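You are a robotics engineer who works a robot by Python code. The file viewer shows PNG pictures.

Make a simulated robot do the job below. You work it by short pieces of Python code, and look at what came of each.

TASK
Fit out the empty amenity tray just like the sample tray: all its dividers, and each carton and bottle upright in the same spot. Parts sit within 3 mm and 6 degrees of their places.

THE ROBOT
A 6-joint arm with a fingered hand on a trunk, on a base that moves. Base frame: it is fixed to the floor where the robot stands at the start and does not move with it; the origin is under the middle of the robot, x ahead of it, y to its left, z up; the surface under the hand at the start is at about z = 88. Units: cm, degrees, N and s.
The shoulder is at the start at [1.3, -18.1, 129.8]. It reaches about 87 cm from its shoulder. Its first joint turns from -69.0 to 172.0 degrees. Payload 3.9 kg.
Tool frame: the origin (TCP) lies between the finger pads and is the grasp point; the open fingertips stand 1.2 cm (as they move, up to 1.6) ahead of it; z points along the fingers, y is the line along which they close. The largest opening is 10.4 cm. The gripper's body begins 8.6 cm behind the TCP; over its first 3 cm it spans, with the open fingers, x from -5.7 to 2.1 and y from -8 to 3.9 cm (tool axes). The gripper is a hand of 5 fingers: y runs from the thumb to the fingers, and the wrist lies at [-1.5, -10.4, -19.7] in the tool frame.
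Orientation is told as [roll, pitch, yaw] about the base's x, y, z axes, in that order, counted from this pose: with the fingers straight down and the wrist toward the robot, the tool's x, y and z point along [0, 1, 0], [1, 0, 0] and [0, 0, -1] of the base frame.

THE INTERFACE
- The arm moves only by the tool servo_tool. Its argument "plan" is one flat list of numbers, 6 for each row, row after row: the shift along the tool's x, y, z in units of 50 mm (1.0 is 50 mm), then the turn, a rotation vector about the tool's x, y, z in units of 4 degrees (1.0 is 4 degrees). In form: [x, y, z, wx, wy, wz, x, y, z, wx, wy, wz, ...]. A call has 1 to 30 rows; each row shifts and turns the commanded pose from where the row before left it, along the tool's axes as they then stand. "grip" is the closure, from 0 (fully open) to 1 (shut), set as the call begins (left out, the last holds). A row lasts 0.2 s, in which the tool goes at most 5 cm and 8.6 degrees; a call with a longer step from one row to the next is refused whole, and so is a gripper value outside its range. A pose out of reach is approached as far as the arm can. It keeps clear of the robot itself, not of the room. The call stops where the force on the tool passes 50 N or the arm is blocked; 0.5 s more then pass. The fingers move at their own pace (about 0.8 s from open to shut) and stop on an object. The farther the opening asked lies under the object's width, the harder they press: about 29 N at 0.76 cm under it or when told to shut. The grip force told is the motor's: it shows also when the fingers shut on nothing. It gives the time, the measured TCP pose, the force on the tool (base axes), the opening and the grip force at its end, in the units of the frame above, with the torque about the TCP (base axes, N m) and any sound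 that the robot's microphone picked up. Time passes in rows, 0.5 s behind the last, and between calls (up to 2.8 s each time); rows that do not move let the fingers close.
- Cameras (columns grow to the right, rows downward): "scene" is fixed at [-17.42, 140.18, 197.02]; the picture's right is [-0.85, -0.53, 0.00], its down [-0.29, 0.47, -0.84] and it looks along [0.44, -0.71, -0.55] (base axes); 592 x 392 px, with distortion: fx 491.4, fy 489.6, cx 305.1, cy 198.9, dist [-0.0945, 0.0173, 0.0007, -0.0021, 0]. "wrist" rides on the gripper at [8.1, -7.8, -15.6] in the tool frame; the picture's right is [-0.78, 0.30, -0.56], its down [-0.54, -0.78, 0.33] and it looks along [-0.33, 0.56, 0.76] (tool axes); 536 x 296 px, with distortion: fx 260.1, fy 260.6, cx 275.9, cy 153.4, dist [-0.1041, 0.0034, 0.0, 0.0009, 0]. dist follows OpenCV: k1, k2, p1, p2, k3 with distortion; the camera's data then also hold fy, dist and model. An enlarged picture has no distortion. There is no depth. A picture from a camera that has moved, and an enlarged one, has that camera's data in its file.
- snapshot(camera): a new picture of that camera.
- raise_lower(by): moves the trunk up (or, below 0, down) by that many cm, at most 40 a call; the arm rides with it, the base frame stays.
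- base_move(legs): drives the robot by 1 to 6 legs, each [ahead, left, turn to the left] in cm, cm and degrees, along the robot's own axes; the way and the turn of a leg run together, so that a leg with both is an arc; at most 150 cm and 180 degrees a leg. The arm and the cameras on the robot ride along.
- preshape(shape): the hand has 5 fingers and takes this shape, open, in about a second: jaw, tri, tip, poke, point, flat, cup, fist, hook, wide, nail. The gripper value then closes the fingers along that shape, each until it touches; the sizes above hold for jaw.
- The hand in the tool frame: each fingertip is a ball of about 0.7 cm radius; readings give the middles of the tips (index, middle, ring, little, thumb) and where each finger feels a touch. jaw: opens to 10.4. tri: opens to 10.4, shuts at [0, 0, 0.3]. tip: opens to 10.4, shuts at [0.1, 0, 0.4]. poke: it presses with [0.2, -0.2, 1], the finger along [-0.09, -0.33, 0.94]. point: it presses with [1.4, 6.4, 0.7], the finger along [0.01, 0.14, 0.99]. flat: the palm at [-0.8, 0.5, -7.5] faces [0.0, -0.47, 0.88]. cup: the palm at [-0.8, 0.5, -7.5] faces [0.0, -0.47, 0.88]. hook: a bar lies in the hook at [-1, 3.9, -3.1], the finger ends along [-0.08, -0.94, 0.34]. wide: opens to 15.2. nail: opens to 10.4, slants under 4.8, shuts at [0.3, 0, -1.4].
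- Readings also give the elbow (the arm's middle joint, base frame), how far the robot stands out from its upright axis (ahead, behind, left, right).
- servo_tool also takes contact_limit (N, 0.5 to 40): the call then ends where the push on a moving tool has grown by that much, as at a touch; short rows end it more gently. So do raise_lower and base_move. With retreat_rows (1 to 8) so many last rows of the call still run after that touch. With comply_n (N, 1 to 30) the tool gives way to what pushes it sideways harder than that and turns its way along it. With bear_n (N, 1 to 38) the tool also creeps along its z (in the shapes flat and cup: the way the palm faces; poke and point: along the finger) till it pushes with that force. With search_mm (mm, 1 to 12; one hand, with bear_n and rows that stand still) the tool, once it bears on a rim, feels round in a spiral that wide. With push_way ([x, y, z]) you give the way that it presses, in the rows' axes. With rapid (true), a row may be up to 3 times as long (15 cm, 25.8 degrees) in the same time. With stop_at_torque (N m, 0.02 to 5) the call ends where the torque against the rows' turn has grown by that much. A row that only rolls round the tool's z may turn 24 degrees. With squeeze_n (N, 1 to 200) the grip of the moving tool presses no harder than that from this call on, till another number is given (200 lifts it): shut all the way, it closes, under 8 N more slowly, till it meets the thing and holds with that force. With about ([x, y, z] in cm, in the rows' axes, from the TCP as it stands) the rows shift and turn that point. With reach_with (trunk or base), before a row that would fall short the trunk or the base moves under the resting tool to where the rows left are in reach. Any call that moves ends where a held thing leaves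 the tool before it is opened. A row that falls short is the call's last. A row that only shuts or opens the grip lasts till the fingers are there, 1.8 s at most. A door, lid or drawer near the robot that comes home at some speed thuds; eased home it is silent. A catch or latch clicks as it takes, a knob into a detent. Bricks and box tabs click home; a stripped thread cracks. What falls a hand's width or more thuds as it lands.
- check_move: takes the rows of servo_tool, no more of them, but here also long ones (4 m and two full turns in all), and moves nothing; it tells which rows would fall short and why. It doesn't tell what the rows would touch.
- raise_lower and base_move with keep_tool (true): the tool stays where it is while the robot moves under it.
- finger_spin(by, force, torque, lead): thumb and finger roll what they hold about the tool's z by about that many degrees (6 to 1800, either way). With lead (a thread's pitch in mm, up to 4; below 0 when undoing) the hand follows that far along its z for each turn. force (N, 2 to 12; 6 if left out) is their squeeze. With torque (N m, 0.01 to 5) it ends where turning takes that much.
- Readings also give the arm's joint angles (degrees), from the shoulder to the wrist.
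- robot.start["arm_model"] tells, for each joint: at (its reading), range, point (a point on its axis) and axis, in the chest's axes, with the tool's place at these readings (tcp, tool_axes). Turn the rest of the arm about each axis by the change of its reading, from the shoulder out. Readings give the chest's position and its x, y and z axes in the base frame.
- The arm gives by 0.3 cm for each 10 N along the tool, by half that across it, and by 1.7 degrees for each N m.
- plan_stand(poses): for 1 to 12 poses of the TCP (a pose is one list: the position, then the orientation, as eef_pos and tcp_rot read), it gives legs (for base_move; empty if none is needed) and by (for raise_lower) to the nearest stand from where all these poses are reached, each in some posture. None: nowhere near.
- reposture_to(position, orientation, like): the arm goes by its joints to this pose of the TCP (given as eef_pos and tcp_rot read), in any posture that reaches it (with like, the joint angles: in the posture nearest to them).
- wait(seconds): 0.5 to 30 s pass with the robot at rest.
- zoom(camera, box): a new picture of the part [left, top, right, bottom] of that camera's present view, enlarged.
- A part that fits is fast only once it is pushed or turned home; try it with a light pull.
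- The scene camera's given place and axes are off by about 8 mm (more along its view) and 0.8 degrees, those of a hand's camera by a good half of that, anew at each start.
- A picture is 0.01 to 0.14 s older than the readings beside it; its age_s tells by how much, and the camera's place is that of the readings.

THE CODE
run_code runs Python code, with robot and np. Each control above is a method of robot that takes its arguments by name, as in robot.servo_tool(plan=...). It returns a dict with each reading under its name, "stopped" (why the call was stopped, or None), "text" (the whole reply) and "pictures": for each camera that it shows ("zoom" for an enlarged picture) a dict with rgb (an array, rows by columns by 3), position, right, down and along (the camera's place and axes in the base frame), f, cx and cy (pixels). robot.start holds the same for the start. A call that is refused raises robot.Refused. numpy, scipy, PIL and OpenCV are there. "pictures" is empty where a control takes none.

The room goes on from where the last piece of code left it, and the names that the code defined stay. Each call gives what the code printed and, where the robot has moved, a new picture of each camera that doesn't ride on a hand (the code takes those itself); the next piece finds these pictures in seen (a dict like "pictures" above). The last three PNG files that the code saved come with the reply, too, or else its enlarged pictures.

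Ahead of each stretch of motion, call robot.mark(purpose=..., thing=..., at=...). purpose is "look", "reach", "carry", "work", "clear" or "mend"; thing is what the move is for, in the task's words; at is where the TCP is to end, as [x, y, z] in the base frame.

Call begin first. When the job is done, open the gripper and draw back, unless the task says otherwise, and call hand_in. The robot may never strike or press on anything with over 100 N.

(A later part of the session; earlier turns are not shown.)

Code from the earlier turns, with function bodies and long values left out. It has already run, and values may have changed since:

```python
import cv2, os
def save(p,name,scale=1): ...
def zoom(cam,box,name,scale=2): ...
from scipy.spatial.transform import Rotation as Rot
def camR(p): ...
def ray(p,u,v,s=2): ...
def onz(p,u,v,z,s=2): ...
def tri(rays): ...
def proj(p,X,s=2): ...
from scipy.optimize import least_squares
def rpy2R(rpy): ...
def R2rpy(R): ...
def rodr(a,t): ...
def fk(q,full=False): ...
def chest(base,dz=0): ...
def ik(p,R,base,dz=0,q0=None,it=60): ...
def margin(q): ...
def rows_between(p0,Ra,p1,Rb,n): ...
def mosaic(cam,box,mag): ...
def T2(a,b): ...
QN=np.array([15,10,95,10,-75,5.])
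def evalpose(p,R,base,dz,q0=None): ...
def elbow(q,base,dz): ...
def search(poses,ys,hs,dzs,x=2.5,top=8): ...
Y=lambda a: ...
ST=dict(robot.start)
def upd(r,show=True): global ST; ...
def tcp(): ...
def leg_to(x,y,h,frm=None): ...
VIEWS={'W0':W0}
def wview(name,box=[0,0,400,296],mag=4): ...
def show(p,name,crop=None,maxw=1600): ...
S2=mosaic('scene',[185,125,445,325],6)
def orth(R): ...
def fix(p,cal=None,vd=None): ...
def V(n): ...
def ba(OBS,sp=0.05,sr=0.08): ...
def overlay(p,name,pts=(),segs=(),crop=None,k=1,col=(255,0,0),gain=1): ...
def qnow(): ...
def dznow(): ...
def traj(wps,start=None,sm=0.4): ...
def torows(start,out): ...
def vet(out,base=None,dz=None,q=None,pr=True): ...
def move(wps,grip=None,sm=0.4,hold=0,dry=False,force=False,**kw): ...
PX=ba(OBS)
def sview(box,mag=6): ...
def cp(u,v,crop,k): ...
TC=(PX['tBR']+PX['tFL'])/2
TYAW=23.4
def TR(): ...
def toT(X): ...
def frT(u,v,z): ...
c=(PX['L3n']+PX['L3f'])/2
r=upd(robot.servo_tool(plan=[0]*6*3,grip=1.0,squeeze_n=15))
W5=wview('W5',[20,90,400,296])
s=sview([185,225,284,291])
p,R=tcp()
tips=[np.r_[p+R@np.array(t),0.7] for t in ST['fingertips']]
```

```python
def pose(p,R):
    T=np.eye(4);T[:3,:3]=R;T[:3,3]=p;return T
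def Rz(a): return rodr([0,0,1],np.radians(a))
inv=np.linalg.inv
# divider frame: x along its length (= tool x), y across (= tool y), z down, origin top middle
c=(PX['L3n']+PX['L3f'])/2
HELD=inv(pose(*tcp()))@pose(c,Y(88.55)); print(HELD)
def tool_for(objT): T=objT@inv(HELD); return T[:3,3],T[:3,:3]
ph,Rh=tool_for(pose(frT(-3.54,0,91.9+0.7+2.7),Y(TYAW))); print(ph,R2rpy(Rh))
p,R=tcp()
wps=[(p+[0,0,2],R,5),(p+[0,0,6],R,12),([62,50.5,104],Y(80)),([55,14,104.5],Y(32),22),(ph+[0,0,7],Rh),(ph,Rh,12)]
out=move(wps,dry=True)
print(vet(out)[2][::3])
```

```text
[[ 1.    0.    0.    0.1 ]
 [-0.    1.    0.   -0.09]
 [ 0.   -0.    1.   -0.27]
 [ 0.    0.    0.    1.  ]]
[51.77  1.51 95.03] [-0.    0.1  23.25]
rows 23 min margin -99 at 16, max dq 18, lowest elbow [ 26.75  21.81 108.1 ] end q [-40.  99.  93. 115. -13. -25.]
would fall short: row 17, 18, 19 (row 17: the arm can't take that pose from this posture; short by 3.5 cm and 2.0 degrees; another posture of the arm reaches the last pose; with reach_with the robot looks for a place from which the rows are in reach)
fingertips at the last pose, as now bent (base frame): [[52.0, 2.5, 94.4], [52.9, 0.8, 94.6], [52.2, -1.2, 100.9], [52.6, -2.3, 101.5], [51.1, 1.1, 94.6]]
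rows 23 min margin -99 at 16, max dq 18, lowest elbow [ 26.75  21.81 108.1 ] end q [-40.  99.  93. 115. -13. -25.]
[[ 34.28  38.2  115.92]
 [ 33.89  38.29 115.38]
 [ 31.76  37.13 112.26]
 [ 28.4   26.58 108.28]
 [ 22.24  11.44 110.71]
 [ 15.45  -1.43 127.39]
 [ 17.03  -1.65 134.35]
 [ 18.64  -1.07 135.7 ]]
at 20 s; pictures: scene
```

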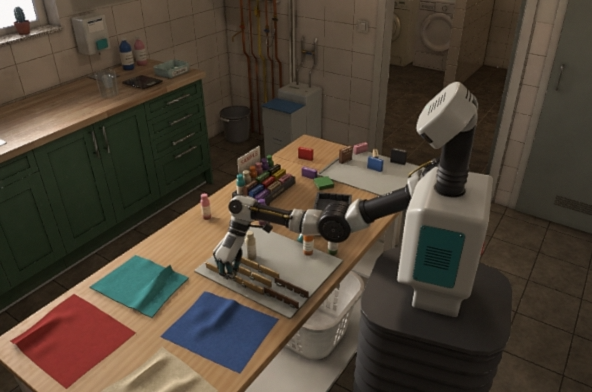

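```python
def cond(q):
    pp,RR,pts,axs=fk(q,True); J=np.vstack([np.cross(axs,pp-pts).T,25*axs.T]); return np.linalg.svd(J)[1][-1]
def segdist(a,b,c):
    t=np.clip((c-a)@(b-a)/((b-a)@(b-a)),0,1); return np.linalg.norm(a+t*(b-a)-c)
OBST={k:PX[k].copy() for k in('cream','purple','orange','green','pink')}; OBST['teal']=np.array([55.3,15.6,96.5]); OBST['sign']=np.array([95,0,105.])
def armclear(q,base,dz):
    c,Rc=chest(base,dz); pts=fk(q,True)[2]@Rc.T+c; ax=fk(q,True)[3]@Rc.T
    w5=pts[3]+ax[3]*((pts[4]-pts[3])@ax[3])
    caps=[(pts[1],pts[2],5.5),(pts[2]-ax[2]*3,pts[2]+ax[2]*3,6.5),(pts[2],pts[3],6.),(pts[3],w5,5.),(w5,pts[4],5.5)]
    d=min(segdist(a,b,o)-r-1.2 for a,b,r in caps for o in OBST.values())
    for a,b,r in caps:
        for t in np.linspace(0,1,4):
            x=a+(b-a)*t; d=min(d,np.hypot(max(0,34.5-x[0]),max(0,x[2]-94))-r)
    return d
def score(p,R,base,dz,q0=None):
    q,e=ik(p,R,base,dz,QN if q0 is None else q0,40)
    if e>0.1 or q[2]<12 or q[4]>0: return (-99,0,0),q
    return (margin(q),cond(q),armclear(q,base,dz)),q
def search(poses,ys,hs,dzs,x=2.8,top=6):
    res=[]
    for y in ys:
        for h in hs:
            for dz in dzs:
                S=[]
                for p,R in poses:
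                    s_,q=score(p,R,[x,y,h],dz); S.append(s_)
                    if s_[0]<-5: break
                S=np.array(S); res.append((round(float(min(S[:,0].min()/10,S[:,1].min()/4,S[:,2].min()/3)),2),y,h,dz,S.T.round(0).astype(int).tolist()))
    res.sort(key=lambda r:-r[0])
    for r in res[:top]: print(r)
    return res
print(score(*tcp(),ST['robot x, y, heading'],4), score(ph,Rh,ST['robot x, y, heading'],4))
P=[(ph-[0,0,3.7],Rh),(ph+[0,0,5],Rh),([63.8,47.4,91.3],Y(88.5)),([63.8,48,103],Y(84)),([61.5,43.3,91.3],Y(88.5))]
_=search(P,range(28,50,3),range(4,34,4),(-4,0,4))
print()
_=search(P[:2],range(22,50,4),[11],(4,),top=10)
```

```text
((np.float64(17.87712328029984), np.float64(4.376271193938004), np.float64(5.293956805477333)), array([ 52.18,  -5.12,  40.69,  32.54, -82.81, -75.14])) ((np.float64(41.332888417867295), np.float64(1.955779957436078), np.float64(15.277401481550015)), array([-24.67,  82.26,  93.36,  91.78, -29.76, -16.64]))
(1.04, 49, 4, 0, [[55, 50, 16, 11, 17], [7, 4, 4, 8, 7], [12, 20, 5, 14, 7]])
(0.99, 46, 4, 0, [[52, 44, 14, 12, 17], [7, 4, 4, 8, 7], [12, 20, 5, 14, 7]])
(0.85, 43, 4, -4, [[43, 38, 10, 9, 13], [6, 3, 5, 7, 8], [12, 19, 5, 13, 6]])
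(0.77, 46, 4, -4, [[48, 42, 13, 9, 13], [6, 3, 5, 8, 8], [12, 20, 5, 12, 6]])
(0.74, 43, 4, 0, [[47, 40, 11, 9, 14], [7, 5, 3, 7, 7], [12, 20, 5, 15, 7]])
(0.7, 49, 4, -4, [[53, 48, 16, 7, 12], [6, 3, 6, 8, 8], [12, 20, 5, 11, 6]])

(1.7, 22, 11, 4, [[31, 21], [9, 7], [9, 11]])
(1.48, 26, 11, 4, [[32, 22], [9, 6], [10, 14]])
(1.12, 30, 11, 4, [[34, 24], [8, 4], [11, 19]])
(0.37, 34, 11, 4, [[37, 28], [7, 1], [12, 19]])
(-9.9, 38, 11, 4, [[41, -99], [6, 0], [12, 0]])
(-9.9, 42, 11, 4, [[46, -99], [6, 0], [12, 0]])
(-9.9, 46, 11, 4, [[51, -99], [5, 0], [12, 0]])
at 20 s; pictures: none, as the robot has not moved
```

```python
_=search(P,range(40,58,3),range(-8,8,2),(-2,1,4),x=3.2,top=10)
for b,dz in (([3.2,49,2],1),([3.2,49,2],4),([3.2,49,3],4)):
    print(b,dz)
    for p_,R_ in P: print('  ',np.round(score(p_,R_,b,dz)[0],1),score(p_,R_,b,dz)[1])
```

```text
(1.03, 49, 4, 1, [[56, 50, 16, 11, 18], [7, 4, 5, 8, 7], [12, 20, 5, 14, 7]])
(1.02, 46, 4, 1, [[52, 44, 14, 12, 17], [7, 4, 4, 8, 7], [12, 20, 5, 14, 7]])
(1.02, 49, 0, -2, [[46, 39, 12, 10, 15], [7, 6, 4, 7, 7], [12, 17, 5, 14, 7]])
(1.02, 55, 6, 4, [[57, 58, 24, 11, 19], [6, 4, 4, 8, 7], [12, 20, 5, 15, 7]])
(1.0, 52, 2, 1, [[50, 47, 17, 10, 17], [7, 5, 4, 8, 7], [12, 20, 5, 14, 7]])
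(0.96, 46, 2, -2, [[50, 44, 11, 10, 15], [7, 5, 4, 8, 7], [12, 19, 5, 13, 7]])
(0.95, 52, 6, 4, [[59, 57, 22, 12, 20], [6, 4, 4, 8, 7], [12, 20, 5, 15, 7]])
(0.94, 52, 4, 1, [[55, 54, 19, 9, 17], [6, 4, 5, 8, 7], [12, 20, 5, 14, 7]])
(0.92, 49, 2, -2, [[50, 46, 14, 9, 14], [7, 5, 5, 8, 8], [12, 19, 5, 13, 7]])
(0.91, 49, 2, 1, [[51, 48, 15, 12, 18], [7, 5, 4, 8, 7], [12, 20, 5, 15, 7]])
[3.2, 49, 2] 1
   [51.2  7.2 11.6] [ 10.35  51.22  84.43  67.52 -63.81 -28.55]
   [47.6  5.4 19.8] [ 10.91  61.35  92.88  74.02 -67.35 -19.76]
   [14.6  3.6  5.2] [ 56.94  -8.44  36.79  31.91 -87.08 -79.34]
   [12.3  7.6 14.6] [  56.6   -10.19   59.09   30.75 -102.74  -63.44]
   [18.   6.8  6.9] [ 47.78  -5.02  54.72  33.67 -96.2  -77.22]
[3.2, 49, 2] 4
   [52.6  7.5 11.6] [ 11.05  47.82  80.29  65.81 -62.42 -32.38]
   [48.9  6.1 20.3] [ 10.25  57.92  90.53  71.61 -66.11 -22.4 ]
   [15.   0.2  5.2] [ 63.67  -7.98  17.87  33.93 -76.74 -86.05]
   [12.9  7.2 16.8] [ 54.96 -10.05  56.54  30.25 -99.31 -65.87]
   [18.2  5.7  6.9] [ 48.2   -4.85  48.36  33.62 -91.31 -80.58]
[3.2, 49, 3] 4
   [54.4  7.3 11.6] [  8.82  49.85  81.12  67.53 -60.63 -31.38]
   [52.   5.6 20.3] [  7.13  61.05  91.31  74.07 -63.04 -21.29]
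   [15.8  2.   5.2] [ 58.78  -7.17  27.74  33.21 -80.89 -83.24]
   [14.   7.5 16.4] [ 54.17  -9.03  58.24  30.77 -99.89 -65.22]
   [19.2  6.   6.9] [ 47.16  -3.84  50.39  34.22 -91.93 -79.83]
at 20 s; pictures: none, as the robot has not moved
```

```python
robot.mark(purpose='carry',thing='long divider',at=[float(x) for x in ph-[0,0,3.8]])
p,R=tcp()
r=move([(p+[0,0,2],R,5),(p+[0,0,6],R,12),([62.5,50.5,104],Y(82))])
r=upd(robot.base_move(legs=[leg_to(3.2,47.5,3.5)]))
wps=[([55,14,104.2],Y(32),22),(ph+[0,0,6.5],Rh),(ph,Rh,12)]
out=move(wps,dry=True)
print([np.round(score(*o,ST['robot x, y, heading'],dznow())[0]).tolist() for o in out[::2]])
```

```text
rows 8 min margin 12 at 7, max dq 8, lowest elbow [ 32.79  38.19 113.87] end q [  48.   -6.   73.   31. -103.  -56.]
stop None t 22.1 p [62.63, 50.35, 103.78] rot [0.2, 0.2, 82.3] F [0.1, -0.6, 0.1] M [0.0, 0.0, 0.01] gap 0.02 gf 14.7
   q [48.1, -5.7, 0.0, 72.8, 30.9, -103.5, -55.9] base [2.94, 47.59, 10.7] trunk [-44.0, 1.7] {'touch': [[0.97, 0.1, 0.33], [-0.82, 0.32, 0.32], None, None, [0.01, -0.28, 0.37]]}
   err [ 0.13 -0.15 -0.22] [-0.17  0.23  0.3 ]
stop None t 23.6 p [62.71, 42.74, 103.88] rot [0.0, 0.1, 75.2] F [0.4, -0.3, -0.8] M [-0.04, -0.02, -0.01] gap 0.02 gf 14.7
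   q [48.0, -5.7, 0.0, 73.0, 30.9, -103.6, -55.9] base [3.19, 47.88, 3.3] trunk [-43.9, 1.8] {'touch': [[1.06, 0.09, 0.41], [-0.86, 0.29, 0.27], None, None, [0.09, -0.29, 0.39]]}
rows 16 min margin 11 at 1, max dq 8, lowest elbow [ 25.62  21.38 108.8 ] end q [  6.  55.  89.  69. -61. -24.]
every row is in reach
fingertips at the last pose, as now bent (base frame): [[51.8, 2.6, 94.7], [52.7, 1.0, 94.7], [52.4, -1.0, 101.7], [52.7, -2.1, 102.2], [51.0, 1.2, 94.8]]
[[11.0, 10.0, 13.0], [11.0, 12.0, 11.0], [15.0, 11.0, 10.0], [23.0, 9.0, 13.0], [35.0, 7.0, 17.0], [46.0, 6.0, 21.0], [51.0, 6.0, 20.0], [54.0, 7.0, 16.0]]
at 24 s; pictures: scene
```

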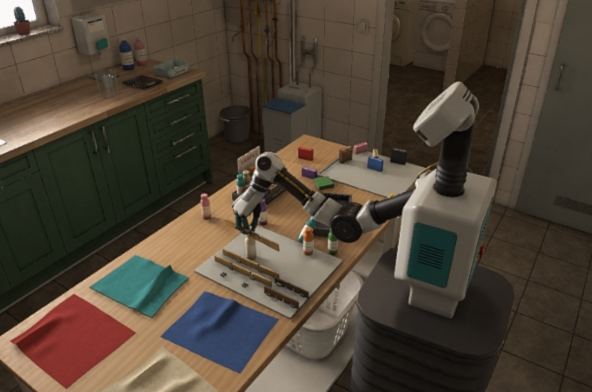

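```python
print(ST['fingertips'])
W6=wview('W6',[20,90,400,296]); show(W6,'a.png',maxw=2000)
s=sview([205,195,304,261]); overlay(s,'b.png',k=2,gain=1.3)
```

```text
[[1.02, 0.56, 0.36], [-0.8, 0.73, 0.4], [-2.49, -0.46, -6.57], [-3.77, -0.44, -7.13], [0.02, -0.8, 0.35]]
at 24 s; pictures: a.png, b.png
```

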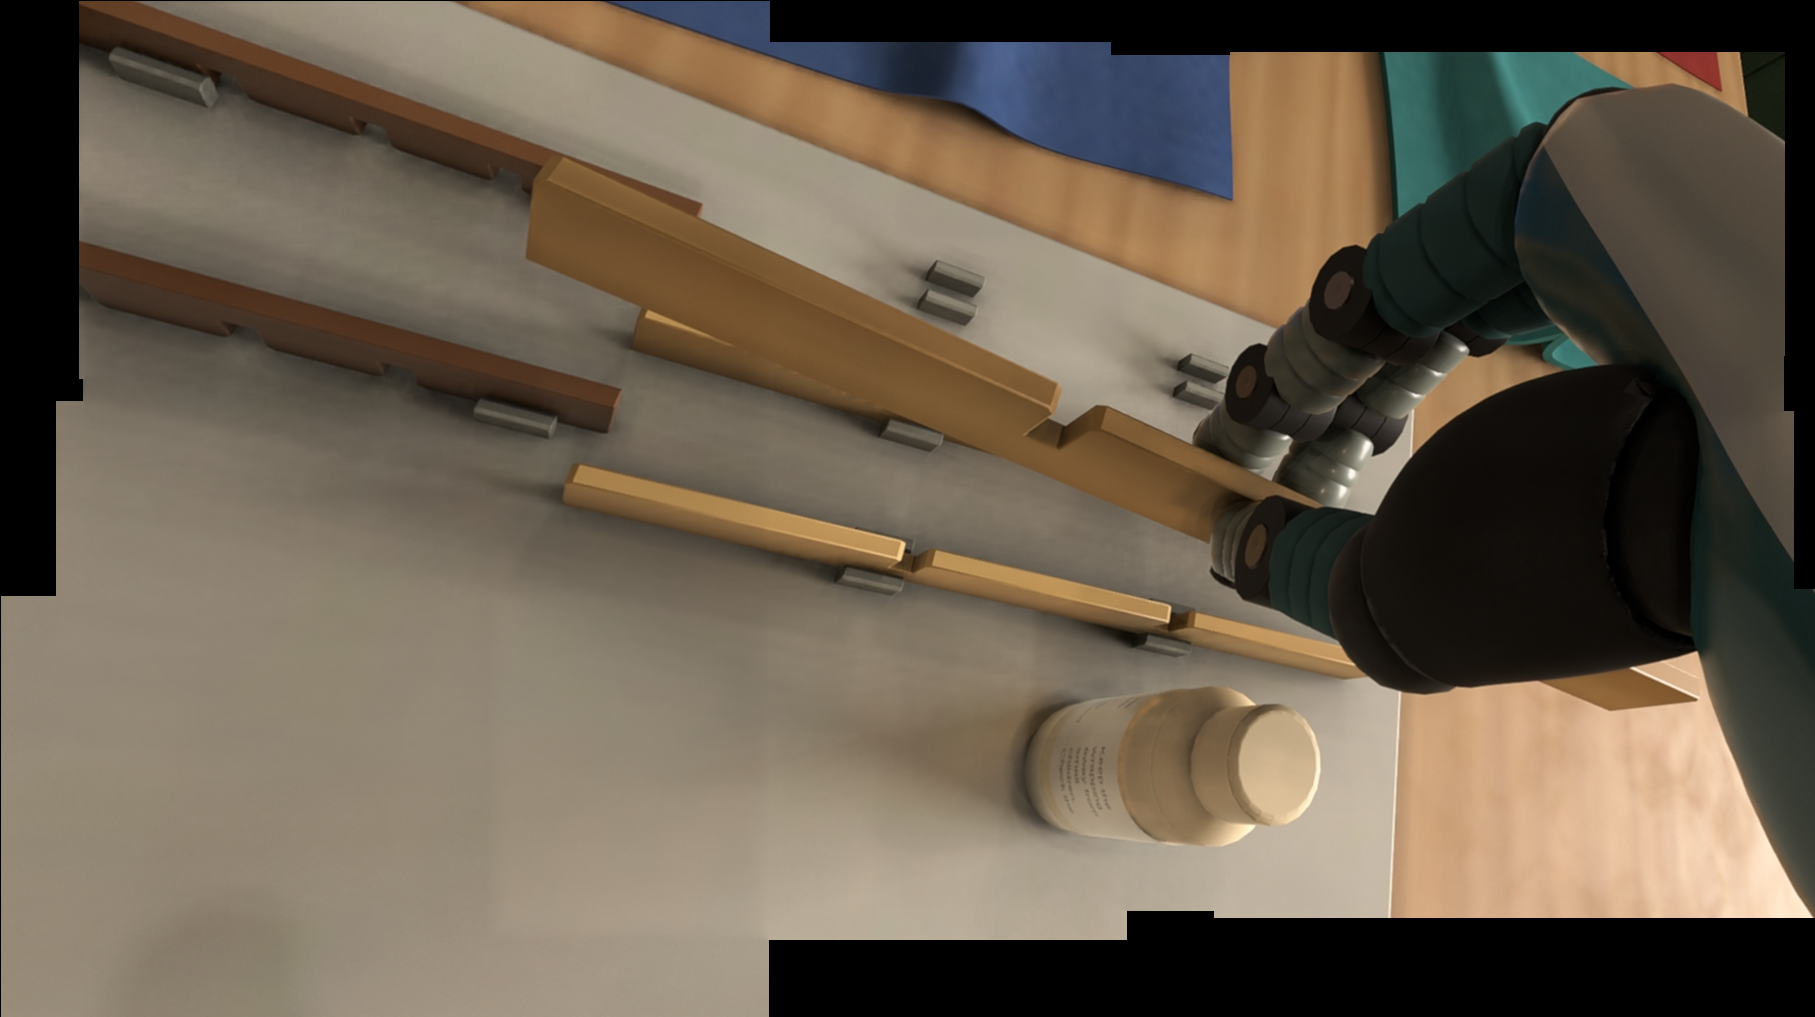

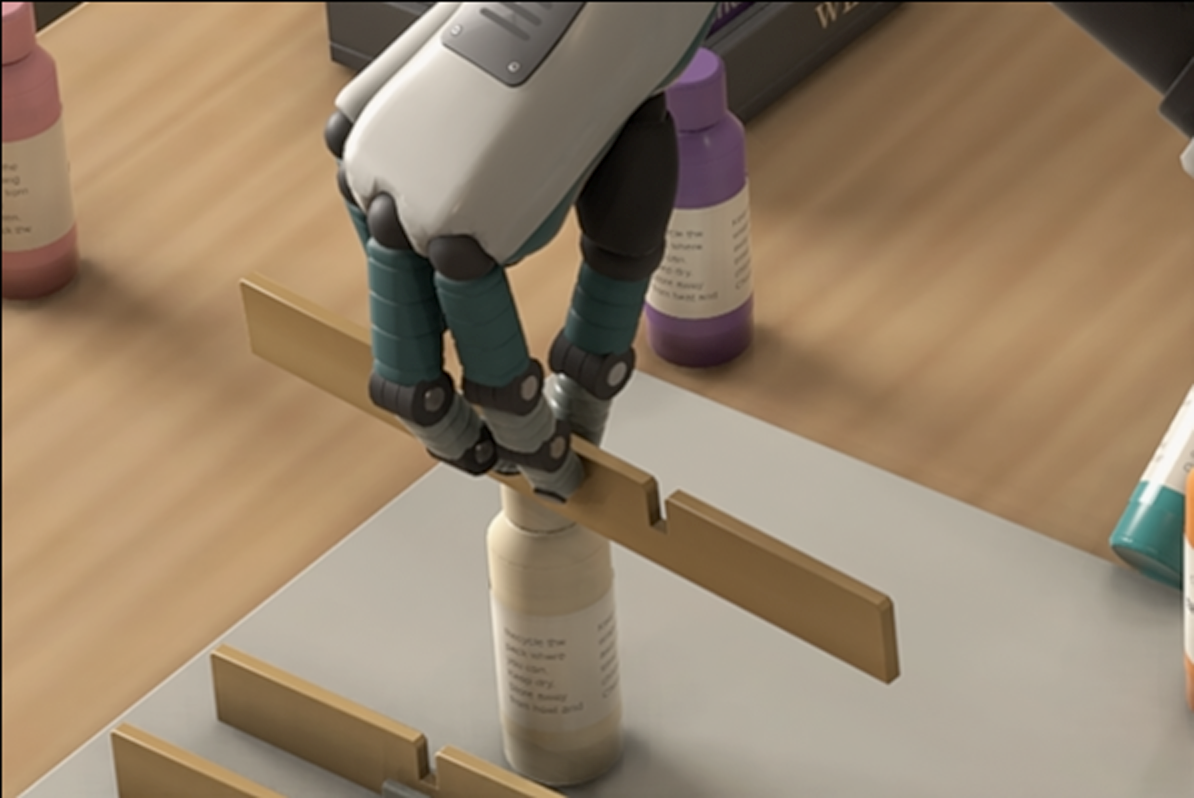

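```python
from scipy.spatial import ConvexHull
from scipy.ndimage import map_coordinates, gaussian_filter1d
def boxv(hx,hy,h,c=0.04,cc=None):
    # origin top middle, z down
    cc=c if cc is None else cc; v=[]
    for sx in(-1,1):
        for sy in(-1,1):
            for z,sz in((0,1),(h,-1)):
                v+=[[sx*(hx-cc),sy*(hy-c),z],[sx*hx,sy*(hy-c),z+sz*cc],[sx*(hx-cc),sy*hy,z+sz*c],[sx*(hx-c),sy*hy,z+sz*cc]]
    return np.array(v,float)
def tf(T,X): return np.asarray(X,float)@T[:3,:3].T+T[:3,3]
def dT(x): return pose(x[:3],Rot.from_rotvec(np.radians(x[3:6])).as_matrix())
def sil(p,Vw):
    h=ConvexHull(proj(p,Vw,1)).vertices; return list(zip(h,np.roll(h,-1)))
def measure(p,A,B,w,step=9,mask=None,thr=2.5):
    a,b=proj(p,np.array([A,B]),1); L=np.linalg.norm(b-a)
    if L<12: return []
    t=(b-a)/L; n=np.array([-t[1],t[0]]); im=p.setdefault('_f',None)
    if im is None: im=p['_f']=(255*(p['rgb']/255.)**0.75).astype(np.float32)
    H,W=im.shape[:2]; out=[]; N=max(1,min(40,int((L-8)/step))); o=np.arange(-w-3,w+3.01,0.5)
    for s_ in (np.arange(N)+0.5)/N*(1-8/L)+4/L:
        c=proj(p,A+(B-A)*s_,1)[0]
        if not(w+6<c[0]<W-w-6 and w+6<c[1]<H-w-6): continue
        if mask is not None and mask(p,c): continue
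        g=c[None,None]+o[:,None,None]*n+np.arange(-3,4)[None,:,None]*t
        pr=cv2.remap(im,g[...,0].astype(np.float32),g[...,1].astype(np.float32),cv2.INTER_LINEAR).mean(1)
        if pr.sum(1).min()<3: continue
        gm=np.linalg.norm(gaussian_filter1d(pr,1.6,axis=0,order=1),axis=1)*2
        sc=gm*np.exp(-0.5*(o/w)**2); sc[:5]=0;sc[-5:]=0
        pk=[i for i in range(5,len(o)-5) if gm[i]>=gm[i-1] and gm[i]>gm[i+1] and gm[i]>thr]
        if not pk: continue
        i=max(pk,key=lambda i:sc[i]); d=0.5*(gm[i-1]-gm[i+1])/(gm[i-1]-2*gm[i]+gm[i+1])
        out.append((s_,c+(o[i]+0.5*d)*n,n))
    return out
def efit(model,x0,sig,views,ws=(8,5,3,2.5),pts=(),mask=None,pr=True):
    # model(x)->(world verts, fixed edges or None for the silhouette); pts: (view, function of x -> world point, pixel)
    x=np.array(x0,float); x0=x.copy(); sig=np.array(sig,float)
    rp=lambda x,s:[ (proj(v,f(x),1)[0]-uv)/s for v,f,uv in pts]
    if pts: x=least_squares(lambda x:np.concatenate(rp(x,1.5)+[(x-x0)/sig]),x,loss='soft_l1').x
    M=[]
    for w in ws:
        Vw,E=model(x); M=[]
        for v in views:
            ms=[(i,j)+m for i,j in (sil(v,Vw) if E is None else E(v) if callable(E) else E) for m in measure(v,Vw[i],Vw[j],w,mask=mask)]
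            if ms: M.append((v,)+tuple(np.array(a) for a in zip(*ms)))
        def re(x):
            Vw,_=model(x); return [((proj(v,Vw[i]+(Vw[j]-Vw[i])*s_[:,None],1)-q)*n).sum(1) for v,i,j,s_,q,n in M]
        s=least_squares(lambda x:np.concatenate([r/max(0.7,w/4) for r in re(x)]+rp(x,1.5)+[(x-x0)/sig]),x,loss='cauchy'); x=s.x
    if pr and M: print('fit',[(len(r),round(float(np.median(np.abs(r))),2),round(float((np.abs(r)<1.2).mean()),2)) for r in re(x)],[round(float(np.linalg.norm(r)),1) for r in rp(x,1)])
    return x
def silsegs(p,Vw): return [(Vw[i],Vw[j]) for i,j in sil(p,Vw)]
VIEWS['S2']=S2
DIV={}
for k in('L2','L1','L3','C1','C2'):
    n_,f_=PX[k+'n'],PX[k+'f']; T0=pose((n_+f_)/2,Y(90+np.degrees(np.arctan2(*(f_-n_)[1::-1]))))
    long_=k[0]=='L'
    mod=lambda x:(tf(T0@dT(x),boxv(x[6],x[7],x[8],0.04,0.12 if long_ else 0.04)),None)
    x=efit(mod,[0]*6+[11.92 if long_ else 6.42,0.25,2.7],[.2,.2,.2,3,.3,1,.2,.1,.2],[V(n) for n in(('W1','W2','W3','W4','S0'))],ws=(5,3,2.5,2))
    DIV[k]=T0@dT(x); print(k,DIV[k][:3,3],R2rpy(DIV[k][:3,:3]),x[6:].round(3))
    if k=='L2': overlay(V('W4'),'a.png',segs=silsegs(V('W4'),mod(x)[0]),crop=(550,880,1250,1280),k=2)
```

```text
fit [(82, 0.32, 0.93), (83, 0.47, 0.82), (81, 0.83, 0.69), (75, 0.52, 0.67), (79, 0.59, 0.87)] []
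L2 [63.7  47.36 91.63] [-0.22 -0.01 88.48] [11.91  0.24  2.64]
fit [(71, 0.52, 0.85), (84, 0.51, 0.75), (59, 0.7, 0.68), (35, 0.27, 0.94), (76, 0.71, 0.88)] []
L1 [63.61 43.16 91.64] [-0.31 -0.26 88.52] [11.92  0.24  2.65]
fit [(62, 0.45, 0.85), (82, 0.68, 0.72), (83, 0.33, 0.92), (66, 0.43, 0.77), (80, 0.51, 0.9)] []
L3 [63.84 51.56 91.65] [-0.17 -0.19 88.5 ] [11.91  0.24  2.65]
fit [(11, 0.24, 0.73), (84, 0.44, 0.86), (69, 0.4, 0.88), (33, 0.35, 0.7), (46, 0.19, 0.89)] []
C1 [45.68 45.55 91.68] [-0.09  0.45 88.49] [6.38 0.24 2.67]
fit [(85, 0.63, 0.81), (77, 0.33, 0.81), (63, 0.45, 0.65), (45, 0.22, 0.96)] []
C2 [45.83 50.98 91.48] [-0.1  -3.06 88.49] [6.37 0.33 2.31]
at 24 s; pictures: a.png
```

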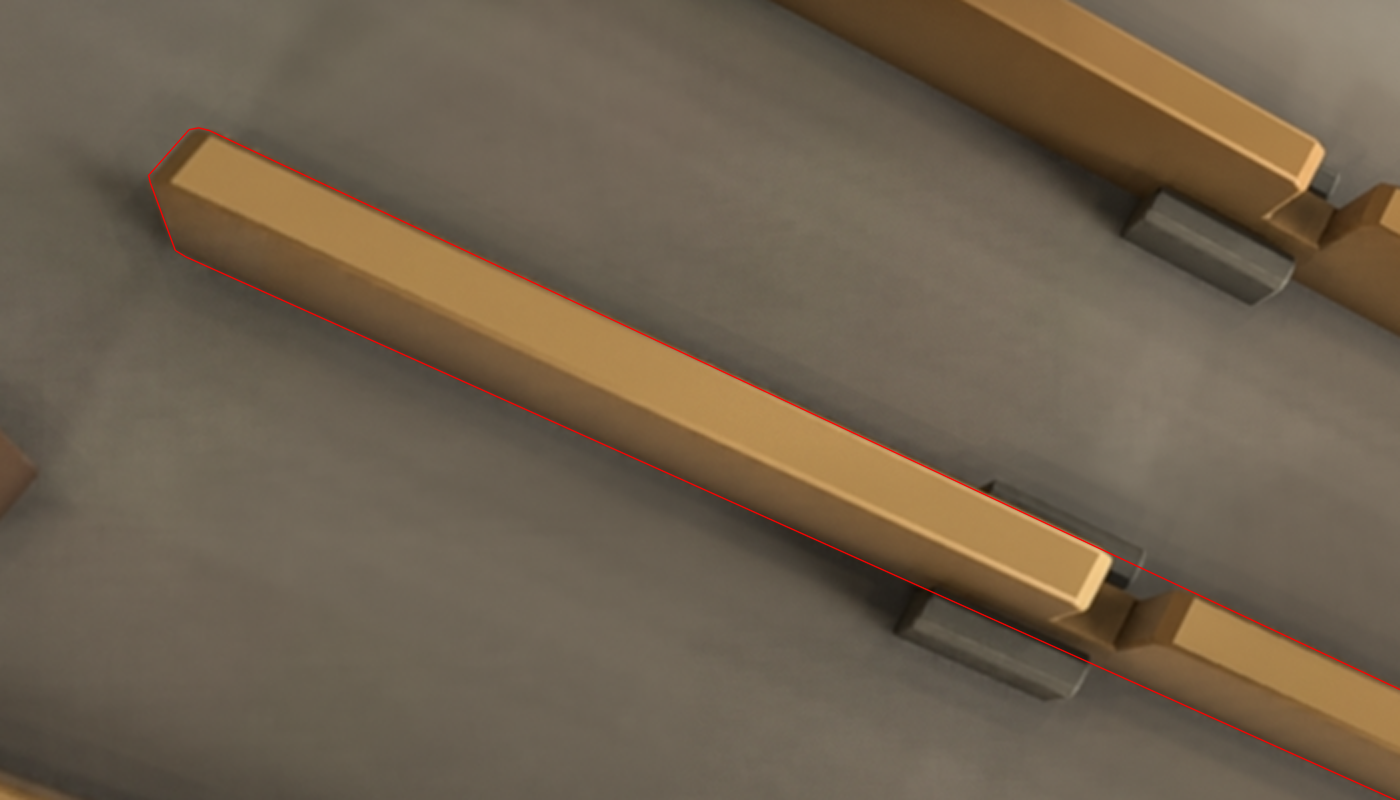

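```python
LV=boxv(11.91,0.24,2.65,0.04,0.12)
def fit_held(Vv,H0,views,pts=(),sig=(.3,.3,.3,6,4,6),ws=(10,6,4,2.5,2),names=None,crops=None):
    Tt=pose(*tcp()); T0=Tt@H0
    x=efit(lambda x:(tf(T0@dT(x),Vv),None),np.zeros(6),sig,views,ws=ws,pts=[(v,(lambda x,P_=P_:tf(T0@dT(x),P_)),uv) for v,P_,uv in pts])
    H=H0@dT(x); print('held',H[:3,3],Rot.from_matrix(H[:3,:3]).as_rotvec(degrees=True))
    if names:
        for v,n in zip(views,names): overlay(v,n,segs=silsegs(v,tf(Tt@H,Vv)),k=1 if v['cam']=='wrist' else 2,gain=1.3)
    return H
w=V('W6')
HELD=fit_held(LV,HELD,[w,s],pts=[(w,[11.8,0,0],(557,168)),(w,[11.85,-.24,2.6],(528,257)),(w,[-11.85,-.24,2.6],(1611,709)),(s,[-11.8,0,0],(124,138)),(s,[11.8,0,0],(442,300))],ws=(5,3,2.5,2),names=['a.png','b.png'])
_=fit_held(LV,HELD,[w],ws=(3,2,2))
```

```text
fit [(66, 0.23, 0.8), (73, 0.17, 0.88)] [5.6, 2.5, 7.3, 3.7, 2.8]
held [ 0.25 -0.07 -0.35] [ 2.51  0.83 -6.96]
fit [(67, 0.13, 0.96)] []
held [ 0.23 -0.11 -0.44] [ 2.32  0.62 -6.89]
at 24 s; pictures: a.png, b.png
```

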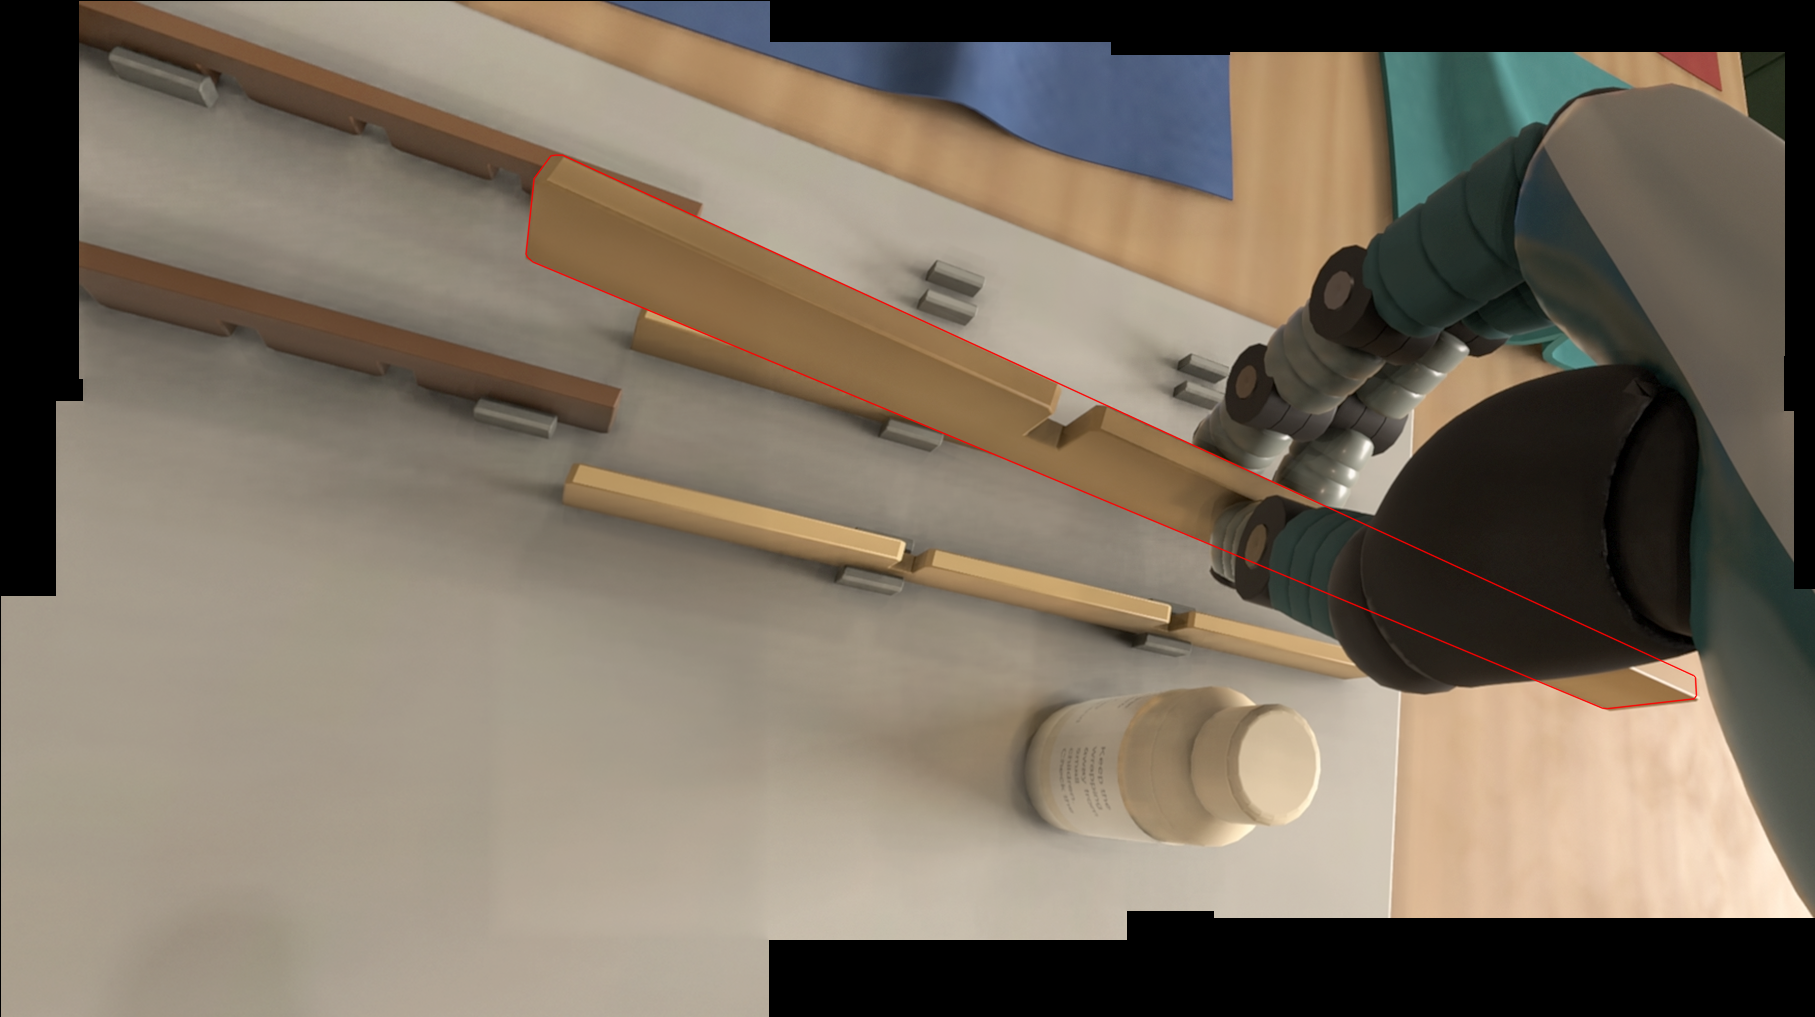

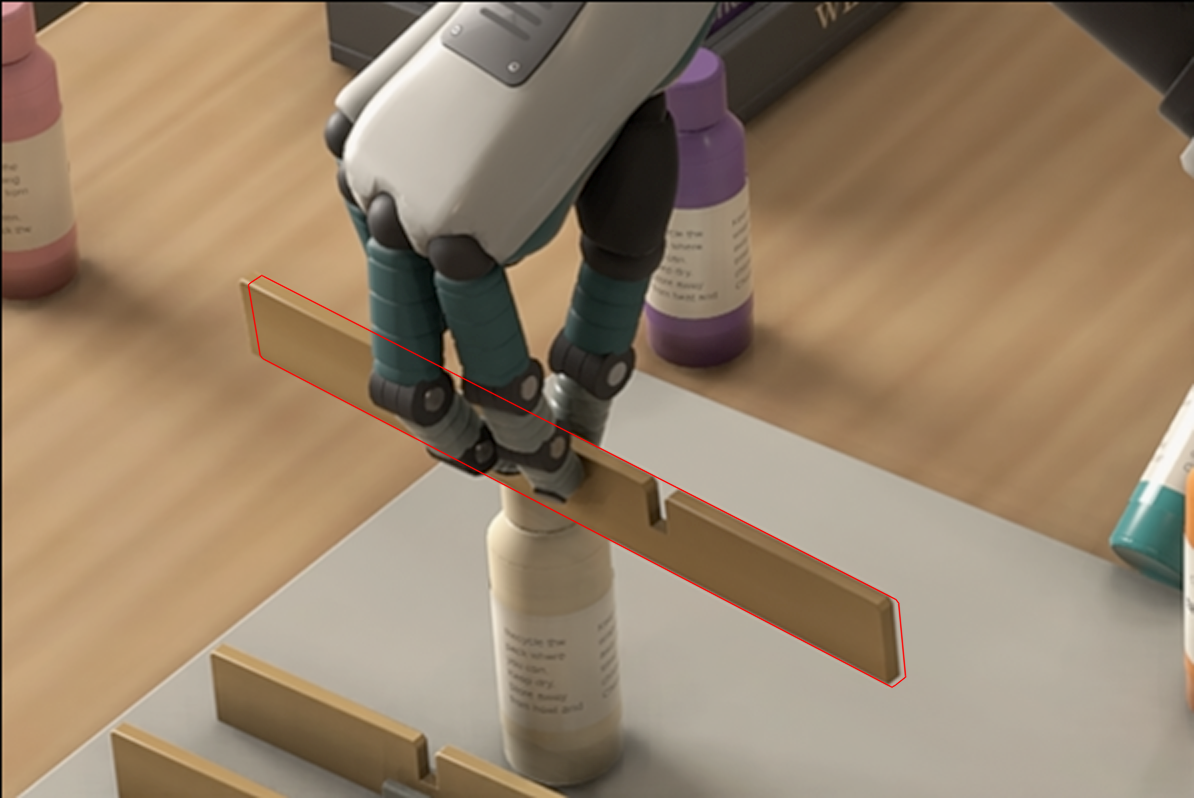

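```python
HELD=_
ph,Rh=tool_for(pose(frT(-3.54,0,91.9+0.7+2.65),Y(TYAW))); print(ph,R2rpy(Rh))
r=move([([55,14,104.2],Y(26),22),(ph+[0,0,6.5],Rh),(ph,Rh,12)])
W7=wview('W7',[20,60,400,296]); 
TH=dict(z=91.88)
def traymodel(hu=7.055,hv=12.58):
    P_=[];E=[]
    def add(a,b): P_.extend([a,b]);E.append((len(P_)-2,len(P_)-1))
    for sg in(-1,1):
        add([sg*hu,-hv,0],[sg*hu,hv,0]); add([-hu,sg*hv,0],[hu,sg*hv,0])
        for a,b in((-6.2,-3.95),(-3.13,-1.15),(-0.33,1.65),(2.47,6.2)): add([a,sg*11.66,-0.03],[b,sg*11.66,-0.03])
        for a,b in((-11.6,-4.37),(-3.55,3.55),(4.37,11.6)): add([sg*6.15,a,-0.03],[sg*6.15,b,-0.03])
    return np.array(P_,float),E
TP,TE=traymodel(); TT=pose([TC[0],TC[1],91.88],Rz(TYAW))
w=V('W7'); Vw=tf(TT,TP)
overlay(w,'a.png',segs=[(Vw[i],Vw[j],(0,255,0)) for i,j in TE]+silsegs(w,tf(pose(*tcp())@HELD,LV)),gain=1.5)
s=sview([290,180,389,246]); overlay(s,'b.png',k=2,gain=1.5)
```

```text
[51.84  1.38 94.82] [-0.48 -2.35 16.51]
rows 16 min margin 11 at 1, max dq 8, lowest elbow [ 25.27  21.55 108.46] end q [  1.  56.  92.  65. -54. -14.]
stop None t 27.1 p [51.56, 1.29, 94.92] rot [-0.4, -2.0, 16.5] F [-0.3, -0.1, 0.9] M [0.01, 0.01, 0.01] gap 0.02 gf 14.7
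   q [0.0, 57.0, 0.0, 94.4, 63.8, -53.9, -11.7] base [3.19, 47.88, 3.3] trunk [-43.9, 1.8] {'touch': [[1.08, 0.06, 0.43], [-0.8, 0.31, 0.28], None, None, [0.18, -0.29, 0.35]]}
   err [-0.28 -0.09  0.1 ] [-0.03  0.36 -0.01]
at 27 s; pictures: scene, a.png, b.png
```

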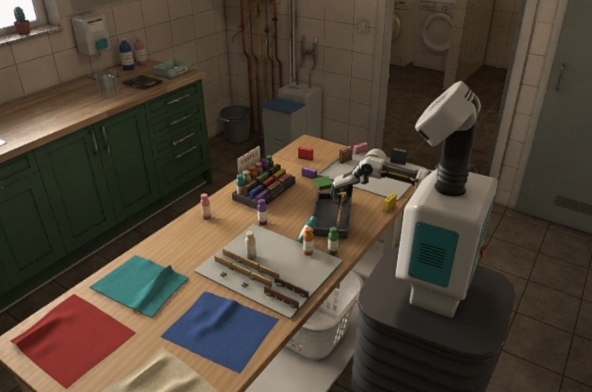

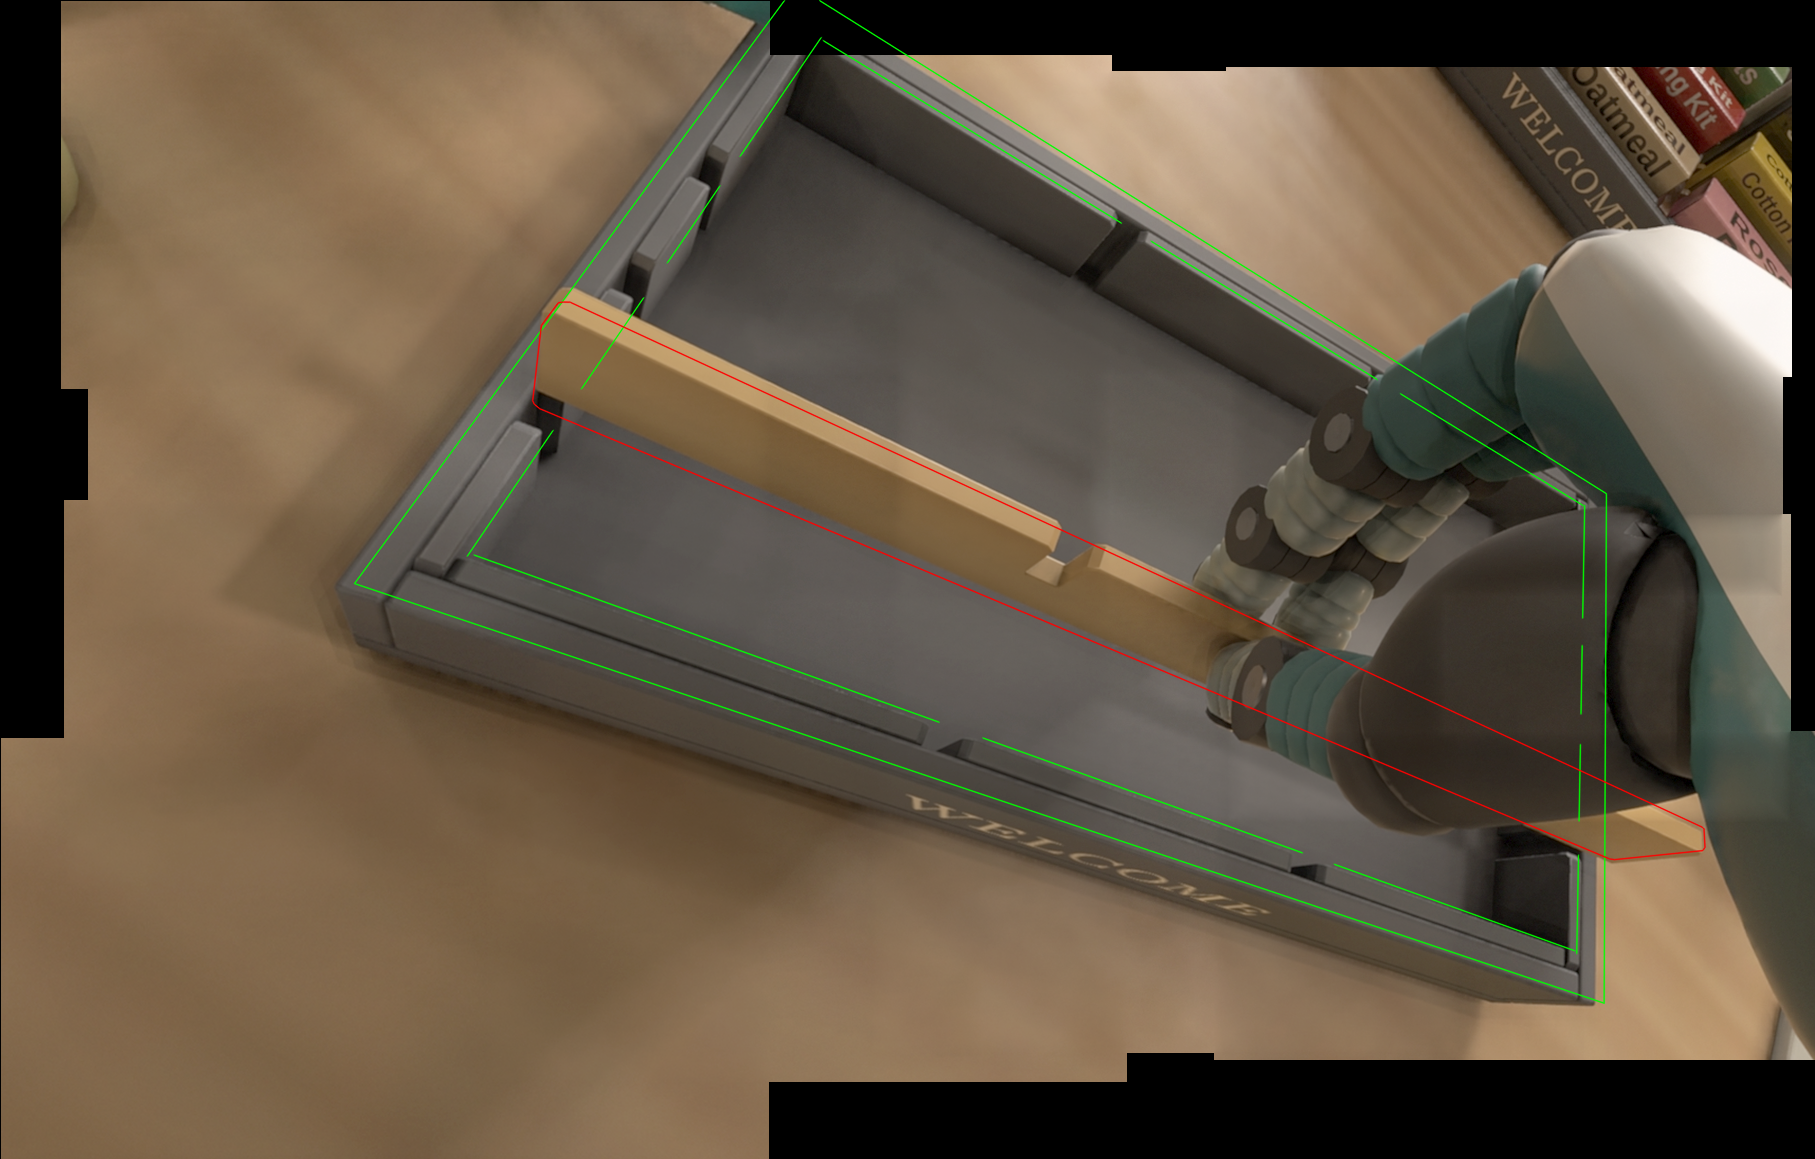

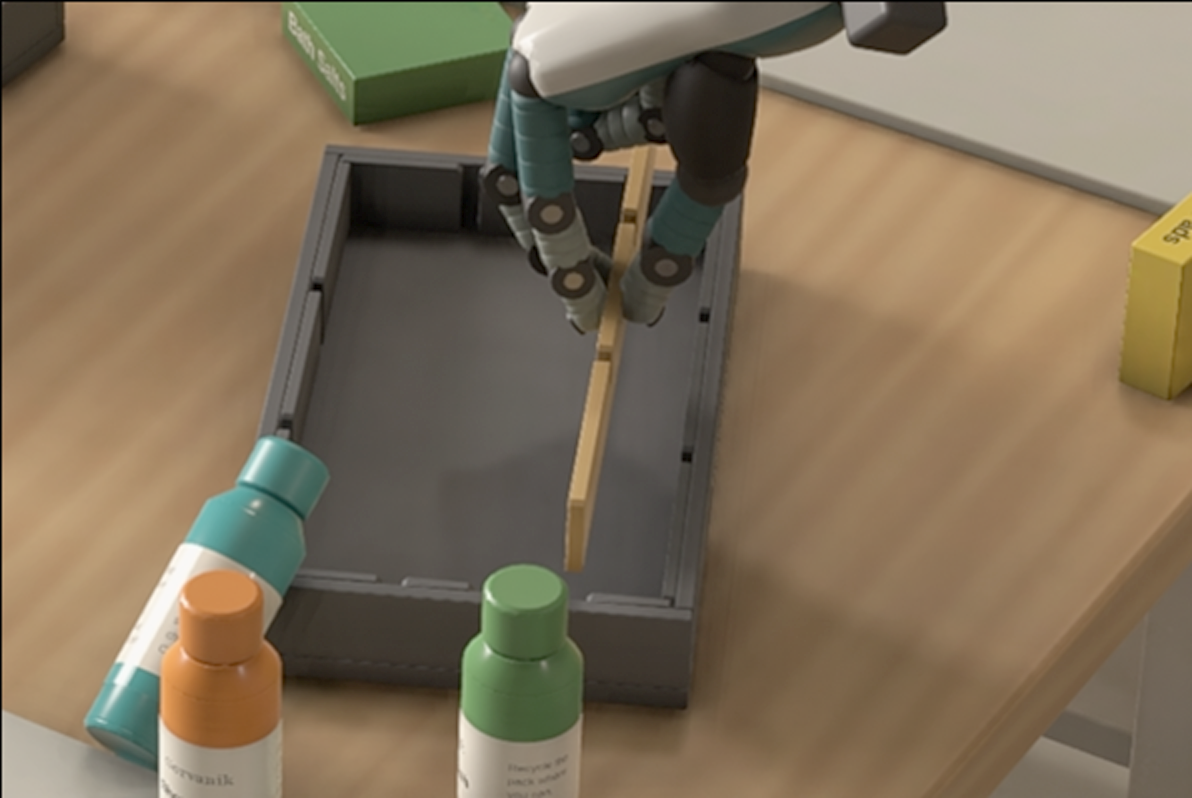

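```python
def fit_tray(view,T0,pts=(),ws=(8,5,3,2),sig=(.4,.4,.3,.25,.25,1),mask=None):
    x=efit(lambda x:(tf(T0@dT(x),TP),TE),np.zeros(6),sig,[view],ws=ws,pts=[(view,(lambda x,P_=P_:tf(T0@dT(x),P_)),uv) for P_,uv in pts],mask=mask)
    T=T0@dT(x); print('tray',T[:3,3],Rot.from_matrix(T[:3,:3]).as_euler('xyz',degrees=True)); return T
Tw=fit_tray(w,TT,[([-7.055,12.58,0],(337,589)),([-7.055,-12.58,0],(1594,1004)),([-3.95,11.66,-.03],(541,433)),([1.65,11.66,-.03],(709,187)),([6.15,4.37,-.03],(1115,216))],ws=(4,3,2))
HELD=fit_held(LV,HELD,[w],pts=[(w,[11.8,0,0],(564,299)),(w,[11.85,-.24,2.6],(535,389)),(w,[-11.85,-.24,2.6],(1612,861))],ws=(5,3,2,2))
def rel(Tw,H,hl=11.91,h=2.65):
    O=inv(Tw)@pose(*tcp())@H; print('in tray: +end bottom',tf(O,[hl,0,h]),' -end bottom',tf(O,[-hl,0,h]),' top mid',O[:3,3],'axis down',O[:3,2].round(3)); return O
rel(Tw,HELD)
Vw=tf(Tw,TP)
overlay(w,'a.png',segs=[(Vw[i],Vw[j],(0,255,0)) for i,j in TE]+silsegs(w,tf(pose(*tcp())@HELD,LV)),gain=1.5)
Ts=fit_tray(V('S0'),TT,ws=(3,2,2),sig=(.4,.4,.1,.1,.1,1))
Hs=fit_held(LV,HELD,[s],sig=(.2,.3,.2,3,.5,2),ws=(4,3,2)); rel(Ts,Hs)
Vw=tf(Ts,TP)
overlay(s,'b.png',segs=[(Vw[i],Vw[j],(0,255,0)) for i,j in TE]+silsegs(s,tf(pose(*tcp())@Hs,LV)),gain=1.5,k=4,crop=(110,50,400,370))
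```

```text
fit [(342, 0.3, 0.88)] [4.4, 1.7, 1.4, 0.7, 7.1]
tray [54.8   3.09 91.76] [-0.   -0.19 23.48]
fit [(69, 0.18, 0.97)] [4.0, 3.3, 2.4]
held [ 0.35 -0.07 -0.43] [ 1.64  0.32 -5.93]
in tray: +end bottom [-3.49 11.9   0.9 ]  -end bottom [ -3.93 -11.92   0.99]  top mid [-3.72 -0.    3.6 ] axis down [ 0. -0. -1.]
fit [(134, 0.23, 0.96)] []
tray [55.12  2.66 91.57] [-0.07 -0.04 23.41]
fit [(46, 0.16, 0.89)] []
held [ 0.38  0.12 -0.43] [ 2.81  0.03 -5.78]
in tray: +end bottom [-3.46 12.42  1.06]  -end bottom [ -3.94 -11.4    1.21]  top mid [-3.66  0.53  3.78] axis down [-0.02 -0.01 -1.  ]
at 27 s; pictures: a.png, b.png
```

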